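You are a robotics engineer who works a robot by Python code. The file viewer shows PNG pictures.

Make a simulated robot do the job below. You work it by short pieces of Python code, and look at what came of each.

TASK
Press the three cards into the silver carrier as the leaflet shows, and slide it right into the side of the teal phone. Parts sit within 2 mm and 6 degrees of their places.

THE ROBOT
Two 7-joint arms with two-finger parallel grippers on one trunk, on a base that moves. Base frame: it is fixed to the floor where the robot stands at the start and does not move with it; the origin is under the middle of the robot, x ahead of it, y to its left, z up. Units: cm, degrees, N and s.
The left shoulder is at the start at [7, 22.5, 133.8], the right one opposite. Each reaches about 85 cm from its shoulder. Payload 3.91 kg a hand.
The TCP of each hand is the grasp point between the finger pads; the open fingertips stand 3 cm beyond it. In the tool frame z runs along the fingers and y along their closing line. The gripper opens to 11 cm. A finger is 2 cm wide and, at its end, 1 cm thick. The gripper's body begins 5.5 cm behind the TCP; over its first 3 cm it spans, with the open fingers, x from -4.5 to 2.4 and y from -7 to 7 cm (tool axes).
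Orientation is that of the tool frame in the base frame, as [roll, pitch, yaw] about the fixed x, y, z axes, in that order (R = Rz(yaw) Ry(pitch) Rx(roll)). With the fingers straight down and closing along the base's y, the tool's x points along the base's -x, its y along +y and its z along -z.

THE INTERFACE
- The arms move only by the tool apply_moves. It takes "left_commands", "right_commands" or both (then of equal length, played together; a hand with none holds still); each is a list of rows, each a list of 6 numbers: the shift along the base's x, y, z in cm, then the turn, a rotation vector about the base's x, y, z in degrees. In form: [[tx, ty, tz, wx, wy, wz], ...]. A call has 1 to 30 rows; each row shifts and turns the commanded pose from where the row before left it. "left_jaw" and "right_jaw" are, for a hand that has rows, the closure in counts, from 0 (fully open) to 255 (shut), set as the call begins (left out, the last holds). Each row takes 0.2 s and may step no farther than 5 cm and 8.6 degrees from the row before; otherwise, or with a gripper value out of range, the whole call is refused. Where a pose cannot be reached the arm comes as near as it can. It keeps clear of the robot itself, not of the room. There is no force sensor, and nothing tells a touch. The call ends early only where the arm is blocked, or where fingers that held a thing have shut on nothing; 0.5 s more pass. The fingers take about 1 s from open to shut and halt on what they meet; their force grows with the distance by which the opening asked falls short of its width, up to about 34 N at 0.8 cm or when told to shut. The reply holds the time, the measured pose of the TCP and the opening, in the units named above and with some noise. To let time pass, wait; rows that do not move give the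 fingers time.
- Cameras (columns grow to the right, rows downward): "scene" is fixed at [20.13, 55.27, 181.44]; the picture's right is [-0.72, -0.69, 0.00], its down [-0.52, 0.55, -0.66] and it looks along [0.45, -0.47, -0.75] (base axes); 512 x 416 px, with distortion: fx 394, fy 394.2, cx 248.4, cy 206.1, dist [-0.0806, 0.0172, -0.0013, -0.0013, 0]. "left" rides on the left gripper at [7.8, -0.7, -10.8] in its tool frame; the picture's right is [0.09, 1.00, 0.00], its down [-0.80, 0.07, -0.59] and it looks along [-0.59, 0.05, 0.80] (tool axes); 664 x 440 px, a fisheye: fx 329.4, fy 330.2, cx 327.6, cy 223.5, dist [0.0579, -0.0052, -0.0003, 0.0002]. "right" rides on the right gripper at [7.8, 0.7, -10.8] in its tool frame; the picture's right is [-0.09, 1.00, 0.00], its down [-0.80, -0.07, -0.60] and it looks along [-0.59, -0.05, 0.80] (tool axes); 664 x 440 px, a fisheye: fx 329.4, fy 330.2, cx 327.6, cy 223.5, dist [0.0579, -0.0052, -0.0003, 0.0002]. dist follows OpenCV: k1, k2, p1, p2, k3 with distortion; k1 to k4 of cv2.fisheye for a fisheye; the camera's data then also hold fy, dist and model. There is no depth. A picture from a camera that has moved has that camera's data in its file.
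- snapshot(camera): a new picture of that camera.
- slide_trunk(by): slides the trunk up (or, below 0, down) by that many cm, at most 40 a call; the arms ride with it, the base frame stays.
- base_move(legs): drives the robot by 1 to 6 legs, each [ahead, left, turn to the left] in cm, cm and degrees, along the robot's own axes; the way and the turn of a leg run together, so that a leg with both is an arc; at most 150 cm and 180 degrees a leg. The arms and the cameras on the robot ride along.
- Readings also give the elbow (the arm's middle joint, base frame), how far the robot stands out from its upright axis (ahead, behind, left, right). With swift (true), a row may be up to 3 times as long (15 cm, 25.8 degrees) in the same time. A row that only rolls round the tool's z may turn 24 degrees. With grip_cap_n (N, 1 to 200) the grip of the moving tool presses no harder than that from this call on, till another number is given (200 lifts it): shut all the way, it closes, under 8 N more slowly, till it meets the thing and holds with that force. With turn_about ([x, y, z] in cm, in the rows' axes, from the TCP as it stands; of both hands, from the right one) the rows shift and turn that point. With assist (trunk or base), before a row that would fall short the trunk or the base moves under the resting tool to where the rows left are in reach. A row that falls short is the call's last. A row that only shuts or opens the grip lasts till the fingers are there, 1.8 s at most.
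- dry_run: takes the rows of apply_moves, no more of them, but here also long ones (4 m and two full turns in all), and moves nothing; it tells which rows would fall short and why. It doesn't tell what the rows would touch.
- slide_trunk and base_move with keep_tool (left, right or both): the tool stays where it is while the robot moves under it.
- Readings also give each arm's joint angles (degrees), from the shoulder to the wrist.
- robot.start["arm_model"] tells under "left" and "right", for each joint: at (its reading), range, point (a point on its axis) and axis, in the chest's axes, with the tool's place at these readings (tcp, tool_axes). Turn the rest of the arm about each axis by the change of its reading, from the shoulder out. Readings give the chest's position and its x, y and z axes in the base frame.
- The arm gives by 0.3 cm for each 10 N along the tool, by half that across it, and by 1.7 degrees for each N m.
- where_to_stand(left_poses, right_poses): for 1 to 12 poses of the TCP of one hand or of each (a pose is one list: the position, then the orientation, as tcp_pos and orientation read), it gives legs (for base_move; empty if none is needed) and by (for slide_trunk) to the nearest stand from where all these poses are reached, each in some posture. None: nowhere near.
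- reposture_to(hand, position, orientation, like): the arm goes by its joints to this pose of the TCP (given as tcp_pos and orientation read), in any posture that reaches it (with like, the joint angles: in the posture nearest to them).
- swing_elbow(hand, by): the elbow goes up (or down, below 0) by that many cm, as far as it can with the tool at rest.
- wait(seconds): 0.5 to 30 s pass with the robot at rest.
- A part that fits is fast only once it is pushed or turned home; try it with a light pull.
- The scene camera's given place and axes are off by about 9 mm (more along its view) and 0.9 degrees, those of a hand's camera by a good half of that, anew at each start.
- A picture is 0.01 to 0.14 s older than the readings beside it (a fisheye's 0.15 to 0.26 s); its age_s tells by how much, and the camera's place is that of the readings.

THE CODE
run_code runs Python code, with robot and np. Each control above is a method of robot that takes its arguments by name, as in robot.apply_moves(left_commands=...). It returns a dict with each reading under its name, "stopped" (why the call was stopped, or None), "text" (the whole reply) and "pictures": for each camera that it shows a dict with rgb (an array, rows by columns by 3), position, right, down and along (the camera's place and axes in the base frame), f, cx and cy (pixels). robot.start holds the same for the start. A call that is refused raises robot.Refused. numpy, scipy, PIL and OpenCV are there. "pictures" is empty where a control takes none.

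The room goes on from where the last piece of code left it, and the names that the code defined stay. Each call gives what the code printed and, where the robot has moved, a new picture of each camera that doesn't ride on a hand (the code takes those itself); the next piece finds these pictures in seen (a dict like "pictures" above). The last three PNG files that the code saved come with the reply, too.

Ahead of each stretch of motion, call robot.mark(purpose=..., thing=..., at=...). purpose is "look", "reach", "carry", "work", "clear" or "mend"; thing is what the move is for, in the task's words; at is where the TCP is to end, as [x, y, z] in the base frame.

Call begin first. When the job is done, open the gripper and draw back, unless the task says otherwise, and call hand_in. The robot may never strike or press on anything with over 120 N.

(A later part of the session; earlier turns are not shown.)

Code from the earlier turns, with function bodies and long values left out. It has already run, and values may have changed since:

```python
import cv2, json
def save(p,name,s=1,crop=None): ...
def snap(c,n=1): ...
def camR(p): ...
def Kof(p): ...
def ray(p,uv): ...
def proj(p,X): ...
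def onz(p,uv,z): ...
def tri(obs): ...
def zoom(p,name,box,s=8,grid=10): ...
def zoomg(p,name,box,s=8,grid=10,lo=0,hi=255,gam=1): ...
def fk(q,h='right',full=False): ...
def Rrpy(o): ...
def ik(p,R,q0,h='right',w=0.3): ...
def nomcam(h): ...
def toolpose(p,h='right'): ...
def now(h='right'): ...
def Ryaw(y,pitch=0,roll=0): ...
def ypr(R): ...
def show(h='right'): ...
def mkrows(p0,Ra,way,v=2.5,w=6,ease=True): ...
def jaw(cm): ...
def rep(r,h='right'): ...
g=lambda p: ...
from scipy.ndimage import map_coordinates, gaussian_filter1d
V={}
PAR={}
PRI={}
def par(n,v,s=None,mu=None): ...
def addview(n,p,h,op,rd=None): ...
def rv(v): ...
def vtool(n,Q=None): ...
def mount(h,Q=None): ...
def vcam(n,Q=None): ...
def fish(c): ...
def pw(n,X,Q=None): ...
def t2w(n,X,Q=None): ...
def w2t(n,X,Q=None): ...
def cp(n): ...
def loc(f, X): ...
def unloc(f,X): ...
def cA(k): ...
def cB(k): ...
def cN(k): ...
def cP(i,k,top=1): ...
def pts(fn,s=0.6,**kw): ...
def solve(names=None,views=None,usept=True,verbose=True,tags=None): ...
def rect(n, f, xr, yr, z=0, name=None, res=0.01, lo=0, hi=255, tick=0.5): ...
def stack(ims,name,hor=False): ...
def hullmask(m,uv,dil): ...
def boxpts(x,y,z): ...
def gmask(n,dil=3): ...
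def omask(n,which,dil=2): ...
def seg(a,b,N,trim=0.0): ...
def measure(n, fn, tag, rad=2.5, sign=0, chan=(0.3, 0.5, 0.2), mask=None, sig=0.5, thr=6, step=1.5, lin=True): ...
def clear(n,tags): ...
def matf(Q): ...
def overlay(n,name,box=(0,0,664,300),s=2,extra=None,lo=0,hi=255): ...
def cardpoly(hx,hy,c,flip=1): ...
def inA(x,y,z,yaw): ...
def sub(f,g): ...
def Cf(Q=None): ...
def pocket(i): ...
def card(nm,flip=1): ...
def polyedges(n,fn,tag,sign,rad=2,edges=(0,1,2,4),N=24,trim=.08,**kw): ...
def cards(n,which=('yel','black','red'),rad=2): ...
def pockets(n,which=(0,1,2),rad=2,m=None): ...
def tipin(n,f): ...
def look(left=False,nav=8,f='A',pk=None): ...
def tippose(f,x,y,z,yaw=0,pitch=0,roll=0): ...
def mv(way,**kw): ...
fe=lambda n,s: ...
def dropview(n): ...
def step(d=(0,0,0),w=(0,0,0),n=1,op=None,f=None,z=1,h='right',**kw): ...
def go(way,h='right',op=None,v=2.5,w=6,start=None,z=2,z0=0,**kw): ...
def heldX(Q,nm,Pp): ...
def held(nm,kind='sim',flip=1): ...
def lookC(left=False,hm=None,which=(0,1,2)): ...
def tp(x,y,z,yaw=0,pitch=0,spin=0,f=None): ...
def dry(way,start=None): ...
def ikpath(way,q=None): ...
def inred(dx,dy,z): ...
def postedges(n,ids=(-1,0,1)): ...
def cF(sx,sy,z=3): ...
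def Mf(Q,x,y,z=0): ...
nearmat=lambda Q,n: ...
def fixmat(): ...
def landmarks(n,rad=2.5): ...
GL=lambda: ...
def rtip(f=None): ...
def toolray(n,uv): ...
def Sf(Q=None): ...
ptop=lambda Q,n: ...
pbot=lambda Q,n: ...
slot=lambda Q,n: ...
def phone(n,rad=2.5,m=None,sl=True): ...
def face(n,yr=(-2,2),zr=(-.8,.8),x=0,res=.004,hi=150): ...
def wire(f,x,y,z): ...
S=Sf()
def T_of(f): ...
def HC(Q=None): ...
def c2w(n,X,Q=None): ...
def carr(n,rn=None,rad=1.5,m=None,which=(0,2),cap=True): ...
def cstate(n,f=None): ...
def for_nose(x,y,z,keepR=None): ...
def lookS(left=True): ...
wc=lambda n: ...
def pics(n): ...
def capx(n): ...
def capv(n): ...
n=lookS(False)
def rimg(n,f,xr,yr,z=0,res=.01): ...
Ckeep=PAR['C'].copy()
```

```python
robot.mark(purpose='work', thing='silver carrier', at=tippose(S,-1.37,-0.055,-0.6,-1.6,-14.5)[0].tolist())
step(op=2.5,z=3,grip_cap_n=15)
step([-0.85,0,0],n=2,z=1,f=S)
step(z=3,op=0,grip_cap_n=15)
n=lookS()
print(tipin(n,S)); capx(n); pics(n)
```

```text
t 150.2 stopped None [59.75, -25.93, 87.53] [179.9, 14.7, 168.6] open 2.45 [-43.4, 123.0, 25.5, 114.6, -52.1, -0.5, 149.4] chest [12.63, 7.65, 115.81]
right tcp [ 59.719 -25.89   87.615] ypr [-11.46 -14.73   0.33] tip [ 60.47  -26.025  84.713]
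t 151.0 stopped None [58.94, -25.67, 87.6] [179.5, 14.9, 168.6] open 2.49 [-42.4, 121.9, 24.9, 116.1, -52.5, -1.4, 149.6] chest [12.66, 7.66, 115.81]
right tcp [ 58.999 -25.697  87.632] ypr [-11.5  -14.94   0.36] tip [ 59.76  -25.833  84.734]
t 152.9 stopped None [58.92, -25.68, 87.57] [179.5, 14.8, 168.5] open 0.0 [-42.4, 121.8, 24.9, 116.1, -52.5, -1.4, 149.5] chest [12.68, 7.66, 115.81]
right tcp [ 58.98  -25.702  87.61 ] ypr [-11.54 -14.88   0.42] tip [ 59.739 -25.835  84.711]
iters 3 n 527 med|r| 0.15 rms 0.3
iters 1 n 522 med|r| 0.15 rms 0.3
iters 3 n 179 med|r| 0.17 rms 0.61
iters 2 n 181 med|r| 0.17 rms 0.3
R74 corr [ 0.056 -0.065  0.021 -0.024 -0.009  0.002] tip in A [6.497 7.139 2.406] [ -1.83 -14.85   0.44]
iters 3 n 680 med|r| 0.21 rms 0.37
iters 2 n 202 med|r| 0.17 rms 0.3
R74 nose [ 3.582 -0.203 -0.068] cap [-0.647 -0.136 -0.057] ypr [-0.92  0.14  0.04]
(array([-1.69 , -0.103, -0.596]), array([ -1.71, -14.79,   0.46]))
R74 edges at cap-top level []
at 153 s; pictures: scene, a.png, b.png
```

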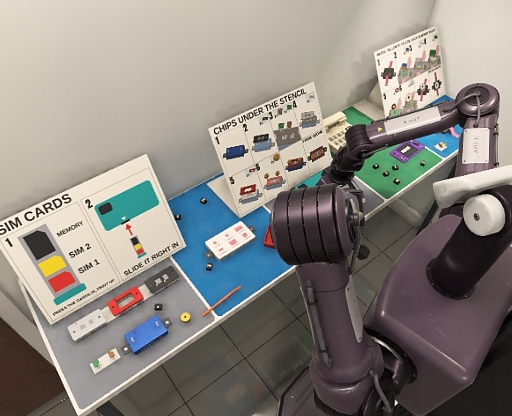

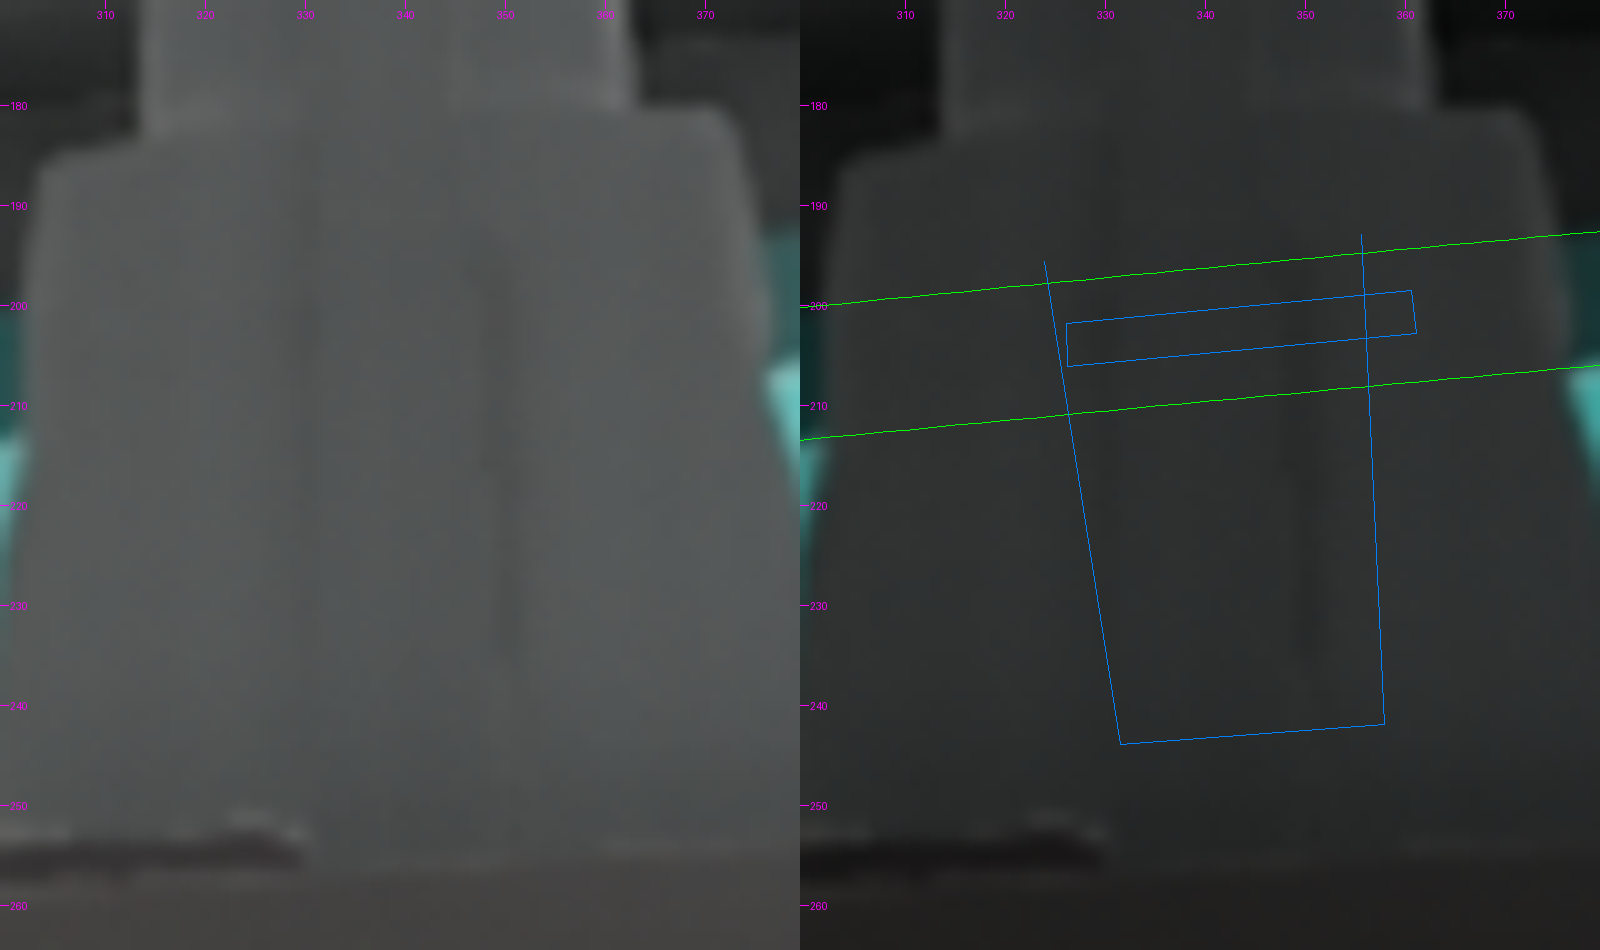

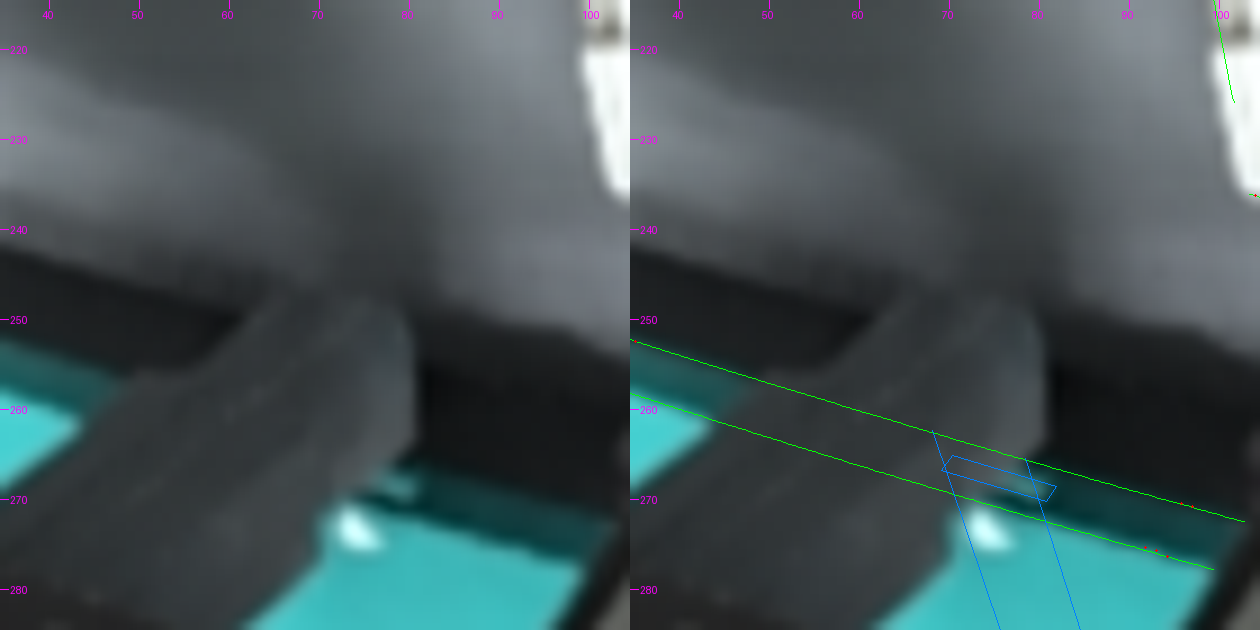

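```python
step([1.0,0.05,0],n=5,z=3,f=S)
n=lookS()
print(tipin(n,S)); pics(n)
```

```text
t 154.6 stopped None [59.36, -25.7, 87.5] [179.8, 14.1, 168.6] open 0.0 [-43.9, 123.3, 25.6, 114.5, -52.2, 0.0, 149.7] chest [12.36, 7.71, 115.71]
right tcp [ 59.335 -25.724  87.505] ypr [-11.53 -14.06   0.27] tip [ 60.052 -25.856  84.595]
iters 3 n 502 med|r| 0.15 rms 0.32
iters 2 n 500 med|r| 0.14 rms 0.31
iters 3 n 180 med|r| 0.2 rms 0.65
iters 1 n 181 med|r| 0.19 rms 0.31
R75 corr [ 0.036 -0.009 -0.031  0.013 -0.041 -0.001] tip in A [6.825 7.229 2.257] [ -1.79 -14.12   0.25]
iters 3 n 664 med|r| 0.2 rms 0.39
iters 1 n 201 med|r| 0.18 rms 0.3
R75 nose [ 3.916 -0.112 -0.284] cap [-0.313 -0.044 -0.22 ] ypr [-0.92  0.87 -0.13]
(array([-1.363, -0.013, -0.746]), array([ -1.67, -14.05,   0.27]))
at 155 s; pictures: scene, a.png, b.png
```

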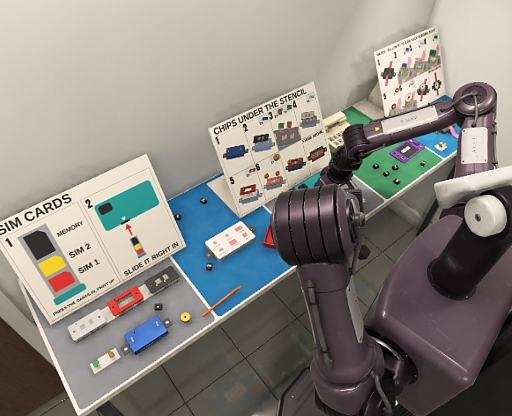

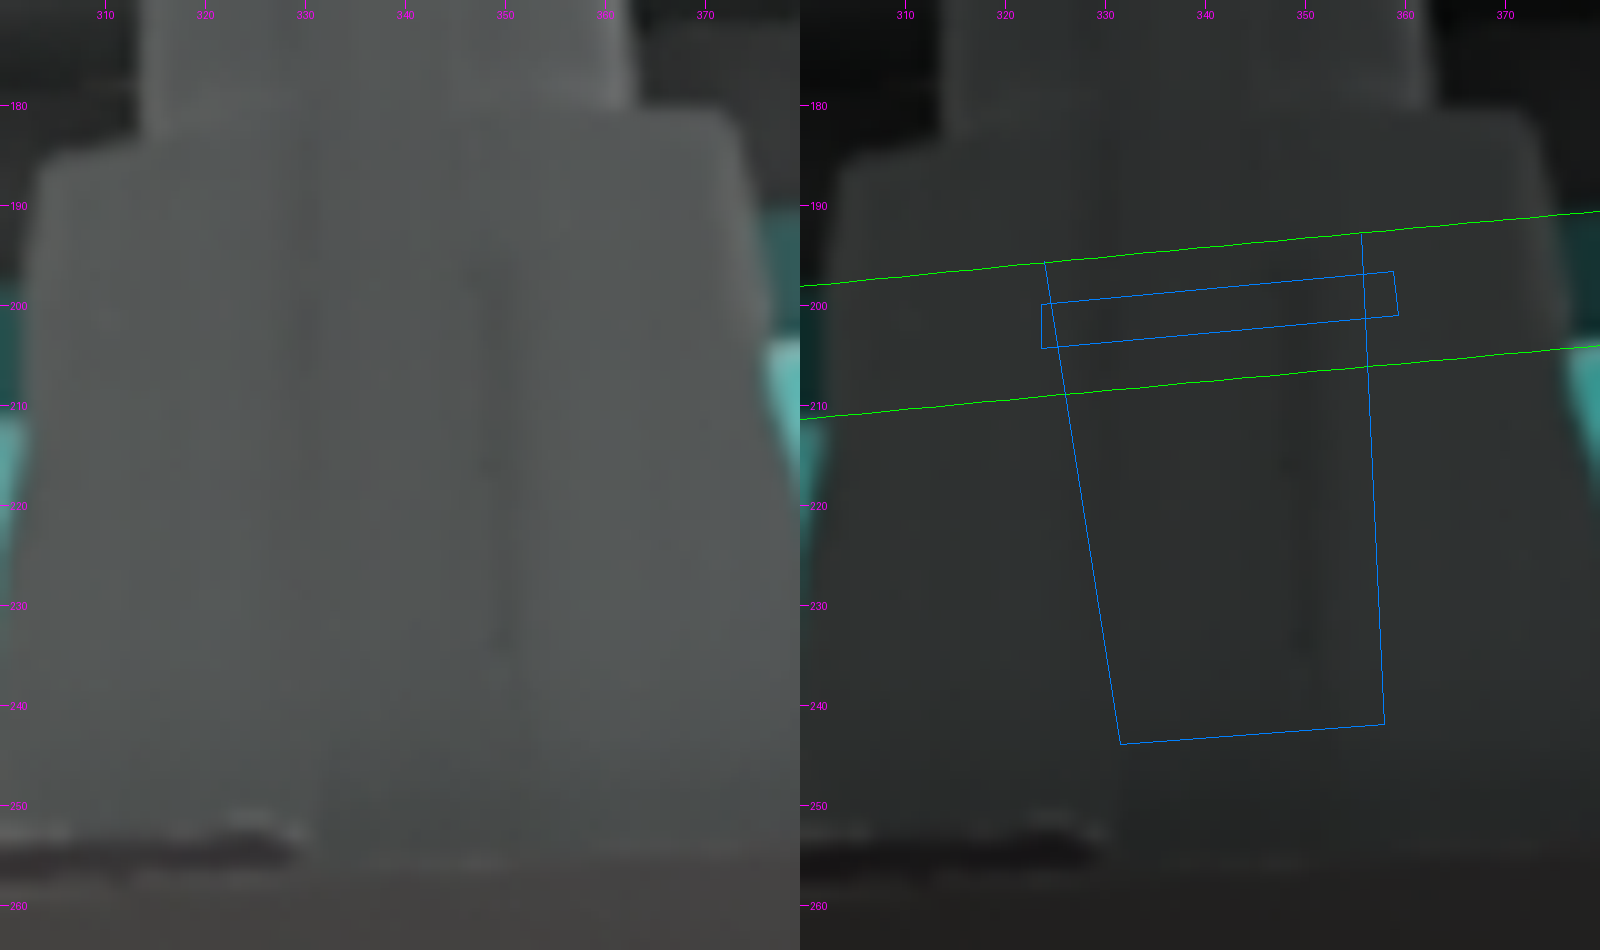

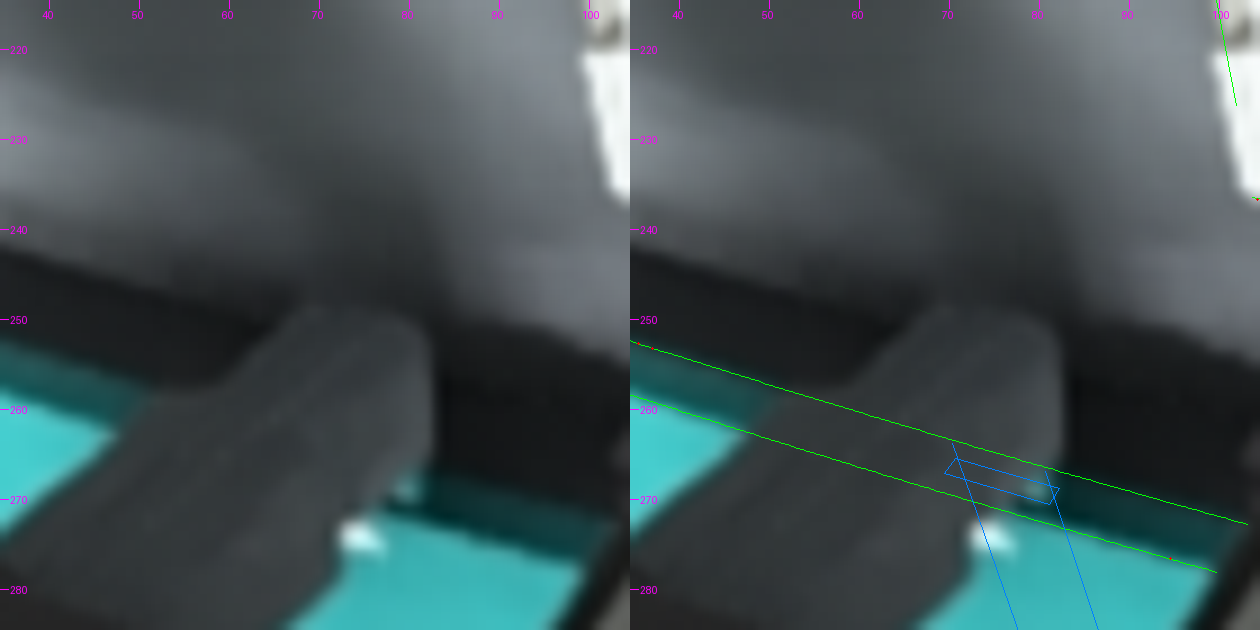

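```python
robot.mark(purpose='clear', thing='silver carrier', at=tippose(S,-2.7,0,-0.3,-1.6,-14.5)[0].tolist())
step([-1.2,0,0],n=3,z=0,f=S)
step([-0.8,0,0.3],n=2,z=3,f=S,op=4.0)
n=lookS()
print(tipin(n,S)); capx(n); pics(n)
```

```text
t 155.6 stopped None [58.71, -25.44, 87.55] [179.4, 14.8, 168.5] open 0.0 [-42.2, 121.6, 24.8, 116.8, -52.6, -1.8, 149.9] chest [12.61, 7.69, 115.81]
right tcp [ 58.687 -25.498  87.613] ypr [-11.57 -14.84   0.51] tip [ 59.446 -25.626  84.713]
t 156.9 stopped None [57.92, -25.37, 87.75] [179.5, 14.7, 168.6] open 4.01 [-40.7, 120.3, 24.1, 118.4, -53.5, -2.3, 150.0] chest [12.61, 7.71, 115.81]
right tcp [ 57.851 -25.563  87.702] ypr [-11.5  -14.72   0.46] tip [ 58.602 -25.692  84.8  ]
iters 4 n 609 med|r| 0.16 rms 0.35
iters 2 n 602 med|r| 0.16 rms 0.34
iters 3 n 181 med|r| 0.18 rms 0.83
iters 2 n 180 med|r| 0.16 rms 0.28
R76 corr [ 0.087  0.033  0.062 -0.001 -0.092 -0.08 ] tip in A [5.421 7.285 2.583] [ -1.85 -14.8    0.5 ]
iters 3 n 703 med|r| 0.19 rms 0.37
iters 2 n 197 med|r| 0.16 rms 0.29
R76 nose [ 2.506 -0.058  0.108] cap [-1.723  0.01   0.121] ypr [-0.92  0.17  0.09]
(array([-2.766,  0.043, -0.418]), array([ -1.73, -14.75,   0.51]))
R76 edges at cap-top level [(-0.88, 2.7), (-0.48, 9.1), (-0.3, -3.2), (-0.14, 2.7), (0.04, -9.3), (0.36, 11.5), (0.82, 3.0)]
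at 157 s; pictures: scene, a.png, b.png
```

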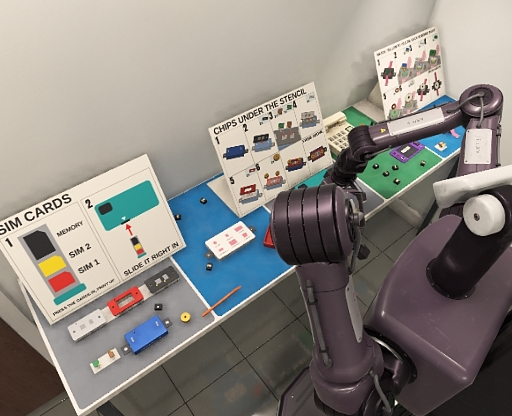

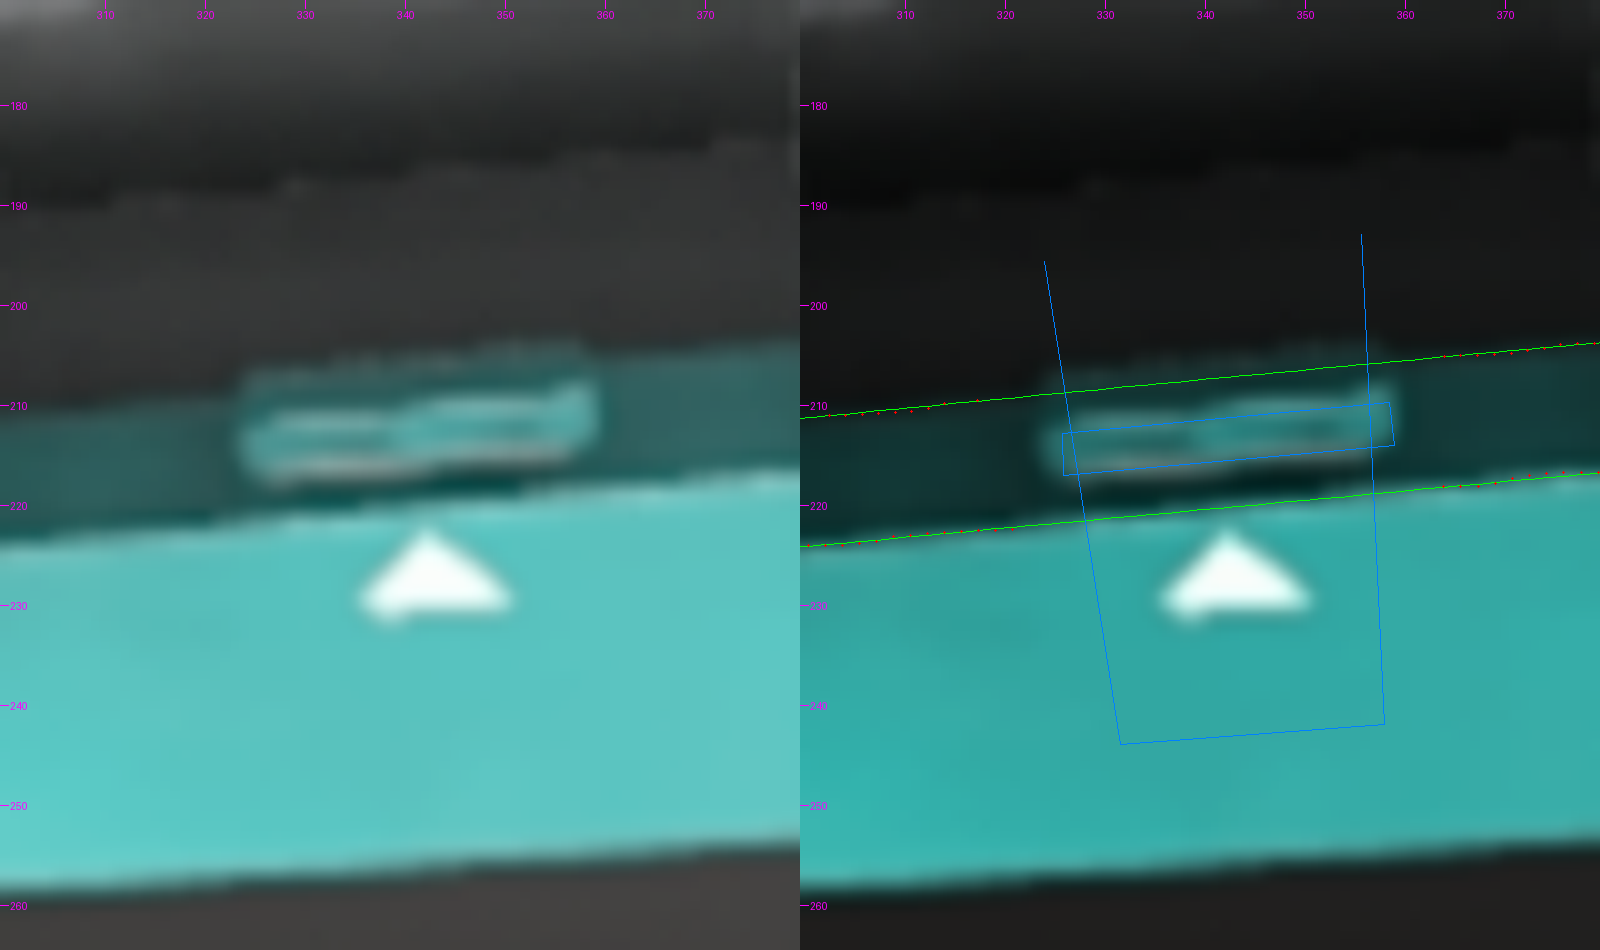

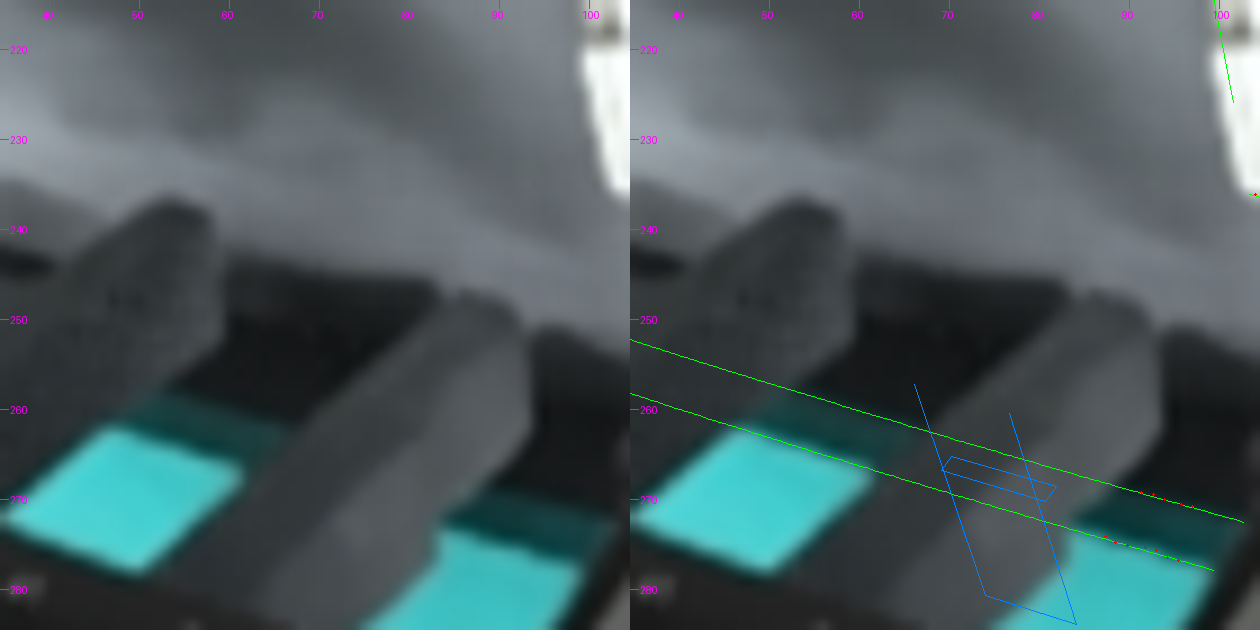

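```python
print(list(V.keys()))
for k in list(V.keys()):
    if k.startswith('R'):
        try:
            t=tipin(k,S); print(k, np.round(t[0],2), np.round(t[1],1))
        except Exception as e: print(k,'err',e)
```

```text
['R0', 'R1', 'R2', 'R3', 'L0', 'L1', 'L2', 'L3', 'R4', 'L4', 'R6', 'R9', 'R10', 'R11', 'R12', 'L12', 'R13', 'R14', 'R15', 'R16', 'R17', 'R18', 'L18', 'R19', 'R20', 'R21', 'R22', 'L22', 'R23', 'R24', 'R25', 'R26', 'L26', 'R27', 'R28', 'R29', 'R30', 'R31', 'R32', 'L32', 'R33', 'R34', 'R35', 'R36', 'R37', 'L37', 'R38', 'R39', 'R40', 'R41', 'L41', 'R42', 'R43', 'R44', 'R45', 'R46', 'R47', 'L47', 'R48', 'R49', 'R50', 'L50', 'R51', 'L51', 'R52', 'L52', 'R53', 'L53', 'R54', 'L54', 'R55', 'L55', 'R56', 'L56', 'R57', 'L57', 'R58', 'L58', 'R59', 'L59', 'R60', 'L60', 'R61', 'L61', 'R62', 'R63', 'R64', 'L64', 'R65', 'L65', 'R66', 'R67', 'R68', 'R69', 'L69', 'R70', 'R71', 'R72', 'R73', 'R74', 'L74', 'R75', 'L75', 'R76', 'L76']
R0 [-28.77 -20.97  28.49] [9.9 0.  0.1]
R1 [-17.89 -10.79  28.55] [10.   0.2  0.1]
R2 [-18.06 -10.87  10.64] [10.   0.1  0. ]
R3 [-7.26 -2.72  2.21] [-0.1 -0.2  0. ]
R4 [-6.7  -3.36 -2.79] [0.9 0.2 0.2]
R6 [-6.71 -3.27 -2.95] [ 1.4 -0.  -0. ]
R9 [-6.75 -3.34 -2.73] [1.4 0.  0. ]
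R10 [-6.72 -3.41 -2.95] [ 1.4 -0.  -0. ]
R11 [-6.69 -3.52 -2.95] [ 1.4 -0.   0. ]
R12 [-7.84  5.78 -0.52] [0.2 0.1 0. ]
R13 [-7.82  5.69 -0.77] [0.2 0.1 0. ]
R14 [-7.82  5.75 -0.75] [ 0.3 -0.  -0.2]
R15 [-8.44  5.69 -0.24] [0.2 0.2 0. ]
R16 [-8.48  5.8  -0.75] [0.2 0.3 0. ]
R17 [-8.47  5.82 -0.89] [ 0.2  0.2 -0. ]
R18 [-7.99  5.5   0.39] [0.2 0.3 0.1]
R19 [-6.31 -6.5  -2.53] [ 0.2 -0.1 -0.2]
R20 [-6.35 -6.26 -2.94] [ 0.7 -0.  -0.2]
R21 [-6.38 -6.23 -2.94] [0.8 0.1 0. ]
R22 [-6.22  5.73 -0.39] [ 0.2 -0.5  0.2]
R23 [-6.34  5.76 -0.79] [-0.2 -0.  -0.1]
R24 [-7.06  5.76 -0.34] [-0.2  0.2  0. ]
R25 [-7.08  5.66 -0.9 ] [-0.2  0.1  0.1]
R26 [ -6.24 -10.84  -2.46] [-17.2  -0.3  -0.1]
R27 [ -6.44 -10.85  -2.94] [-17.2  -0.3  -0. ]
R28 [ -6.43 -10.86  -2.94] [-17.3  -0.2  -0. ]
R29 [ -8.12 -10.67  -1.52] [ 2.3  0.2 -0.2]
R30 [ -8.12 -10.8   -1.81] [ 2.3  0.2 -0.2]
R31 [ -8.07 -10.79  -1.81] [ 2.2  0.3 -0.2]
R32 [ -7.88 -10.84   0.11] [  2.3 -40.   -0.3]
R33 [ -7.52 -10.84   0.25] [179.9  83.   -2.2]
R34 [ -7.89 -10.77  -1.56] [178.9  82.9  -3.3]
R35 [ -7.79 -10.69  -1.65] [178.9  83.   -3.2]
R36 [ -7.77 -10.7   -1.66] [180.9  83.3  -1.3]
R37 [ -7.88 -10.71  -0.42] [ 2.1  0.1 -0.2]
R38 [ -7.88 -10.71  -1.74] [ 2.1  0.1 -0.2]
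R39 [ -7.79 -10.7   -1.91] [ 2.1  0.2 -0.2]
R40 [ -7.81 -10.75  -1.93] [ 2.1  0.  -0.2]
R41 [-9.21  5.62 -0.26] [ 0.1 -0.3  0.3]
R42 [-9.08  5.82 -0.69] [ 0.1 -0.3  0.3]
R43 [-9.27  5.71 -0.8 ] [ 0.1 -0.3  0.3]
R44 [-9.23  5.7  -0.78] [ 0.1  0.1 -0. ]
R45 [-9.18  5.77 -0.26] [ 0.1 -0.  -0. ]
R46 [-9.34  5.67 -0.9 ] [ 0.1 -0.1  0. ]
R47 [-11.53   5.72  -0.36] [  0.2 -15.2   0.2]
R48 [-11.48   5.73  -1.66] [  0.2 -15.2   0.2]
R49 [-11.52   5.66  -1.48] [  0.3 -15.3   0.1]
R50 [-11.56   5.7   -0.58] [  0.3 -15.3   0.2]
R51 [-6.   -0.11 -0.42] [ -1.4 -14.4   0.3]
R52 [-5.52 -0.03 -0.44] [ -1.4 -14.4   0.3]
R53 [-4.88  0.   -0.47] [ -1.4 -14.4   0.3]
R54 [-3.29  0.05 -0.4 ] [ -1.4 -14.3   0.2]
R55 [-1.21  0.02 -0.5 ] [ -1.4 -14.8   0.3]
R56 [-1.06  0.01 -0.49] [ -1.4 -14.2   0.2]
R57 [-1.06  0.01 -0.49] [ -1.2 -13.9   0.2]
R58 [-1.77  0.14 -0.64] [ -1.7 -14.6   0.4]
R59 [-1.38 -0.13 -0.67] [ -1.5 -14.    0.4]
R60 [-1.36 -0.12 -0.67] [ -1.5 -13.4   0.2]
R61 [-1.64  0.07 -0.49] [ -1.7 -14.6   0.4]
R62 [-1.09  0.01 -0.53] [ -1.7 -14.6   0.3]
R63 [-1.35  0.01 -0.47] [ -1.7 -14.6   0.3]
R64 [-4.83  0.01 -0.55] [ -1.8 -14.6   0.4]
R65 [-5.78 -0.03 -0.49] [ -1.8 -14.5   0.4]
R66 [-5.55  0.07 -0.39] [ -1.7 -14.5   0.4]
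R67 [-5.43  0.   -0.6 ] [ -1.7 -14.5   0.4]
R68 [-5.45  0.06 -0.49] [ -1.7 -14.5   0.4]
R69 [-4.67  0.08 -0.42] [ -1.7 -14.5   0.4]
R70 [-2.   -0.04 -0.59] [ -1.6 -14.8   0.1]
R71 [-1.49 -0.06 -0.57] [ -1.6 -14.6   0.3]
R72 [-1.33 -0.06 -0.57] [ -1.6 -14.6   0.3]
R73 [-1.08 -0.06 -0.58] [ -1.6 -14.5   0.2]
R74 [-1.69 -0.1  -0.6 ] [ -1.7 -14.8   0.5]
R75 [-1.36 -0.01 -0.75] [ -1.7 -14.    0.3]
R76 [-2.77  0.04 -0.42] [ -1.7 -14.8   0.5]
at 157 s; pictures: none, as the robot has not moved
```

```python
from PIL import Image, ImageDraw
def rect(n,z=.165,xr=(-2.2,1.0),yr=(-1.5,1.5),s=130,gray=False):
    xs=np.arange(xr[0],xr[1],1/s); ys=np.arange(yr[0],yr[1],1/s)
    X,Y=np.meshgrid(xs,ys,indexing='ij')
    P=loc(S,np.c_[X.ravel(),Y.ravel(),np.full(X.size,z)])
    uv=pw(n,P).astype(np.float32).reshape(len(xs),len(ys),2)
    I=cv2.remap(V[n]['p']['f32'],uv[...,0],uv[...,1],cv2.INTER_CUBIC)
    if gray: I=np.repeat((I@np.array([.299,.587,.114],np.float32))[...,None],3,2)
    im=Image.fromarray((np.clip(I/200,0,1)**.7*255).astype(np.uint8)); d=ImageDraw.Draw(im)
    for x in np.arange(-2,1,.5):
        r=(x-xr[0])*s; d.line([(0,r),(14,r)],fill=(255,0,255)); d.text((16,r-5),'%.1f'%x,fill=(255,0,255))
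    d.text((180,2),n,fill=(255,255,0))
    return np.array(im)
ks=['R70','R71','R73','R76']
Image.fromarray(np.vstack([np.hstack([rect(k) for k in ks]),np.hstack([rect(k,gray=True) for k in ks])])).save('a.png')
for k in ['R70','R71','R72','R73','R61','R76']: capx(k)
for k in ['R47','R12']:
    print(k,pw(k,loc(S,[-10.6,5.7,-1.0])))
u=pw('R47',loc(S,[-10.,5.7,-1.0]))[0]
zoomg(V['R47']['p'],'b.png',(int(u[0]-40),int(u[1]-30),int(u[0]+40),int(u[1]+50)),12,gam=.7)
```

```text
R70 edges at cap-top level [(-1.26, -2.7), (-1.02, 10.4), (-0.8, -10.1), (-0.52, 4.1), (-0.26, -6.0), (0.04, -3.8), (0.34, 11.4), (0.54, -1.2), (0.68, 2.7), (0.76, 2.9)]
R71 edges at cap-top level [(-1.22, 1.4), (-0.9, 10.0), (-0.74, -3.6), (-0.48, 7.4), (-0.26, -8.2), (0.02, -4.2), (0.32, 12.3), (0.64, 2.0), (0.72, 2.7), (0.82, 3.0)]
R72 edges at cap-top level [(-1.04, 1.1), (-0.72, 9.7), (-0.58, -3.9), (-0.32, 8.1), (-0.08, -10.1), (0.32, 13.7), (0.5, -1.7), (0.64, 2.8), (0.7, 2.6), (0.82, 2.9)]
R73 edges at cap-top level [(-0.5, 8.6), (-0.34, -3.7), (-0.14, 4.3), (0.04, -10.3), (0.3, 11.8), (0.64, 2.8), (0.72, 3.2), (0.82, 3.4)]
R61 edges at cap-top level [(-0.84, 2.4), (-0.48, 9.4), (-0.3, -3.7), (-0.14, 3.7), (0.04, -9.8), (0.32, 13.1), (0.5, -1.3), (0.72, 2.7), (0.82, 3.1)]
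R76 edges at cap-top level [(-0.88, 2.7), (-0.48, 9.1), (-0.3, -3.2), (-0.14, 2.7), (0.04, -9.3), (0.36, 11.5), (0.82, 3.0)]
R47 [[338.14786701 174.99974002]]
R12 [[331.76477955 112.63052223]]
at 157 s; pictures: a.png, b.png
```

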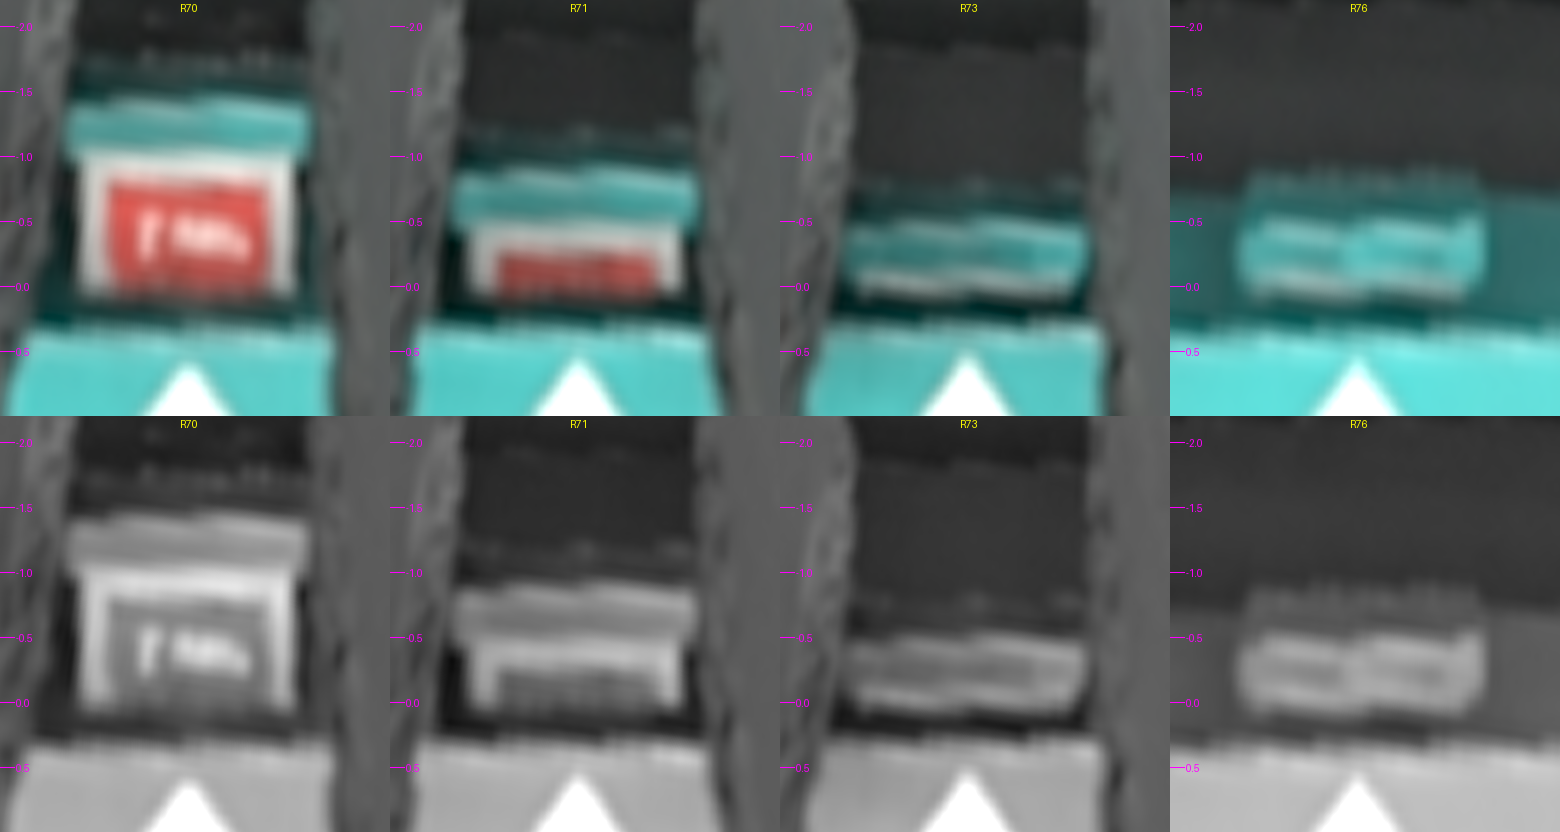

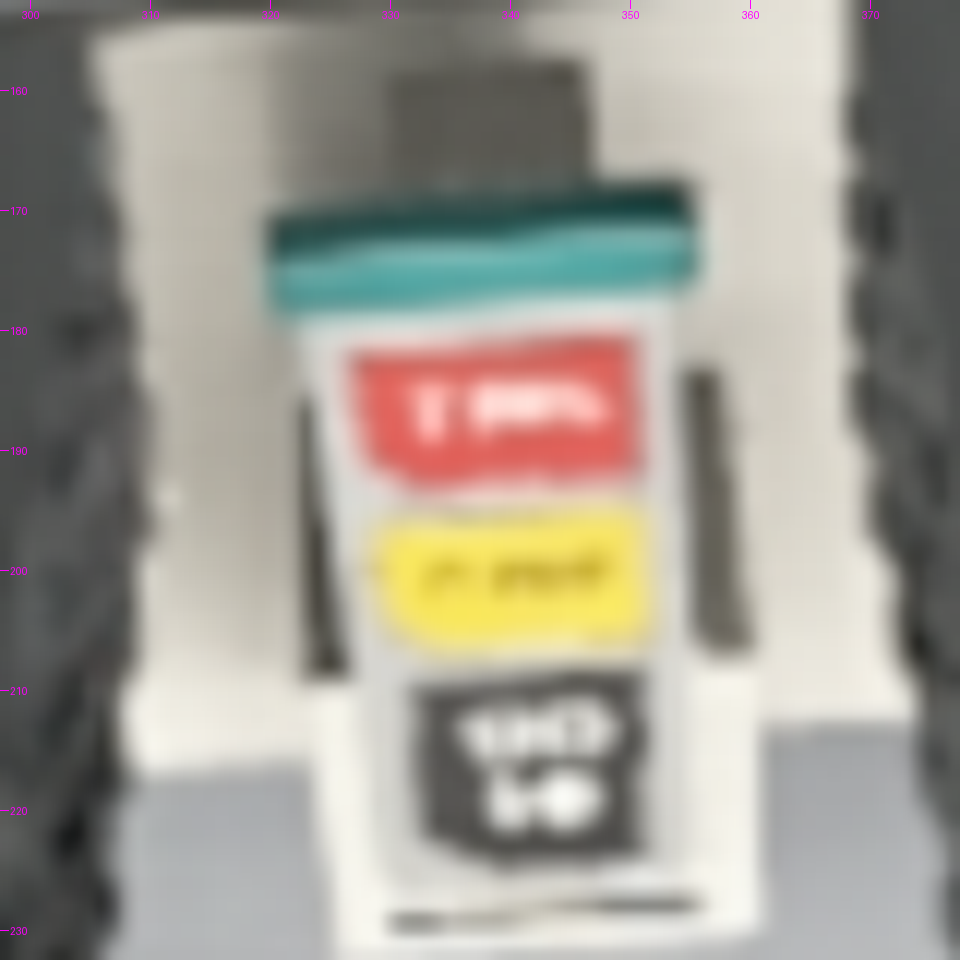

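```python
def rectx(n,x=0.,zr=(1.0,-1.2),yr=(-1.6,1.6),s=120,hi=160):
    zs=np.arange(zr[0],zr[1],-1/s); ys=np.arange(yr[0],yr[1],1/s)
    Z,Y=np.meshgrid(zs,ys,indexing='ij')
    P=loc(S,np.c_[np.full(Z.size,x),Y.ravel(),Z.ravel()])
    uv=pw(n,P).astype(np.float32).reshape(len(zs),len(ys),2)
    I=cv2.remap(V[n]['p']['f32'],uv[...,0],uv[...,1],cv2.INTER_CUBIC)
    im=Image.fromarray((np.clip(I/hi,0,1)**.7*255).astype(np.uint8)); d=ImageDraw.Draw(im)
    for z in np.arange(-1,1,.25):
        r=(zr[0]-z)*s; d.line([(0,r),(14,r)],fill=(255,0,255)); d.text((16,r-5),'%.2f'%z,fill=(255,0,255))
    for y in (-1,0,1):
        c=(y-yr[0])*s; d.line([(c,0),(c,10)],fill=(255,0,255))
    d.text((220,2),n,fill=(255,0,0))
    return np.array(im)
ks=['R3','R12','R22','R47','R50','R51','R65','R67','R70','R72','R61','R76']
ims=[rectx(k) for k in ks]
Image.fromarray(np.vstack([np.hstack(ims[i:i+4]) for i in (0,4,8)])).save('a.png')
p=robot.snapshot(camera='scene')['pictures']['scene']
Image.fromarray(p['rgb'][150:330,0:200]).resize((1200,1080),Image.BICUBIC).save('b.png')
print(S, {k:np.round(v,3) for k,v in PAR.items() if not k.startswith('v_')} if isinstance(next(iter(PAR.values())),np.ndarray) else [k for k in PAR if not k.startswith('v_')])
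```

```text
[ 61.44828392 -26.07664097  85.29996562  -9.81215397] {'m_right': array([-0.34 , -0.481, -0.456,  0.294, -0.348,  0.053]), 'm_left': array([ 0.342, -0.049, -0.873, -0.075, -0.32 ,  0.113]), 'fing': array([0.954, 0.09 ]), 'A': array([ 52.159, -31.831,  82.305,  -9.684]), 'Asz': array([1.739, 5.494]), 'B': array([ 54.848, -19.092,  82.286,  -9.702]), 'Bsz': array([2.75 , 2.495]), 'nest': array([-0.31 ,  1.945,  1.144,  2.103]), 'posts': array([-0.046,  3.504,  0.301,  0.342,  0.651,  1.113]), 'mat': array([ -5.638, -10.85 ,  22.858,  -0.289,  -0.01 ]), 'C': array([-0.948, -0.036,  2.091,  0.   ]), 'pk': array([-1.12 ,  1.426,  0.469,  0.644,  0.775,  0.582]), 'sim': array([0.464, 0.622]), 'mem': array([0.762, 0.552]), 'yel': array([0.864, 3.829, 0.091, 0.787]), 'black': array([ 0.967,  0.904,  0.075, -0.114]), 'red': array([  1.739,  -3.428,   0.089, -17.558]), 'hy': array([-0.577,  0.001, -0.05 , -0.234,  0.   , -0.   ]), 'hb': array([-0.805,  0.017, -0.085,  1.436, -0.   ,  0.   ]), 'matz': array([-0.109]), 'fz': array([-0.031]), 'red2': array([-0.162, -3.449,  1.139,  2.438]), 'hr': array([-0.51,  0.  ,  0.14,  0.  ,  0.  ,  0.  ]), 'S': array([ 8.188,  7.235,  2.995, -0.128]), 'ph': array([0.471, 0.441, 0.893, 0.15 ]), 'hc': array([ 0.005, -0.002,  0.061, -0.3  , -0.388, -0.152])}
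at 157 s; pictures: a.png, b.png
```

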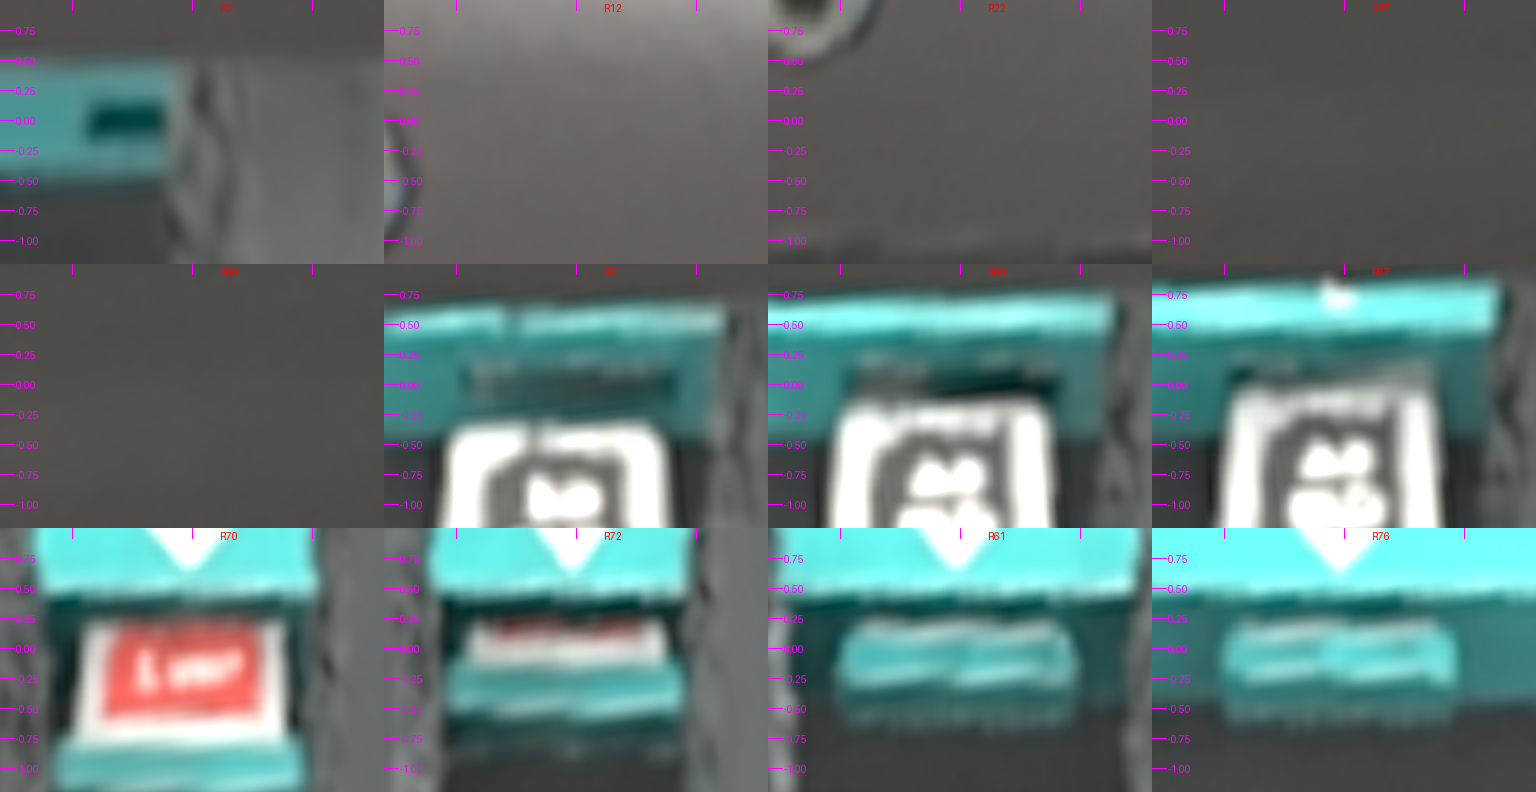

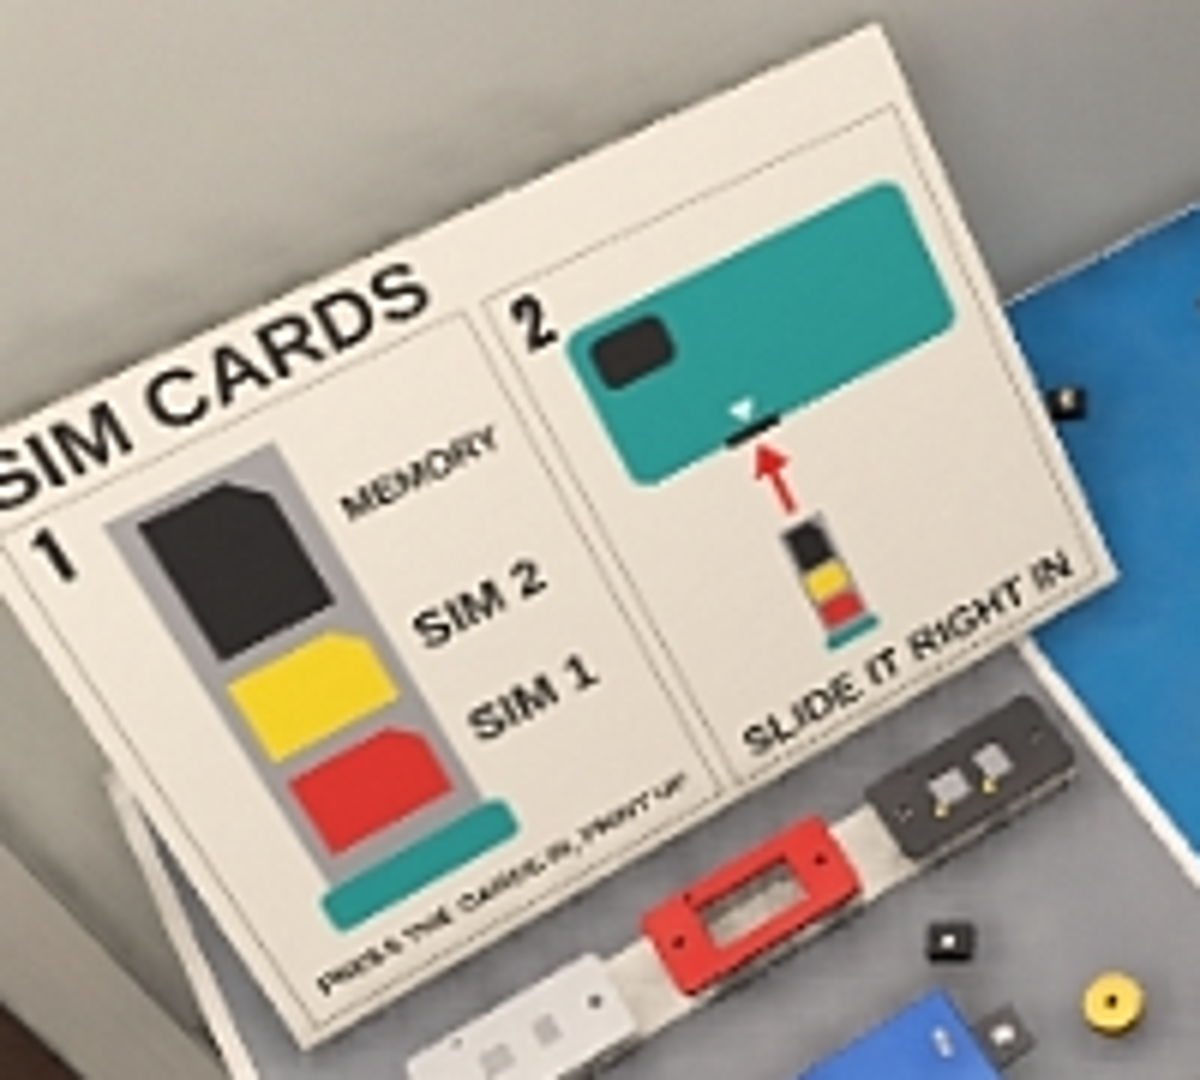

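```python
robot.mark(purpose='clear', thing='silver carrier', at=tippose(S,-7.8,0.04,12.6,-1.7,-14.7)[0].tolist())
step([-5,0,13],n=7,z=3,f=S,op=11,grip_cap_n=200)
pr=robot.snapshot(camera='right')['pictures']['right']
pl=robot.snapshot(camera='left')['pictures']['left']
Image.fromarray(pr['rgb'][::-1,::-1]).resize((1660,1100),Image.BICUBIC).save('a.png')
Image.fromarray(np.vstack([V['L0']['p']['rgb'][::-1,::-1],pl['rgb'][::-1,::-1]])).resize((1162,1540),Image.BICUBIC).save('b.png')
```

```text
t 159.0 stopped None [53.3, -24.48, 100.72] [179.8, 14.6, 168.6] open 11.0 [-11.2, 117.1, 23.1, 129.3, -72.6, 13.7, 153.9] chest [12.59, 7.69, 115.82]
right tcp [ 53.329 -24.533 100.884] ypr [-11.5  -14.55   0.27] tip [ 54.071 -24.669  97.98 ]
at 159 s; pictures: scene, a.png, b.png
```

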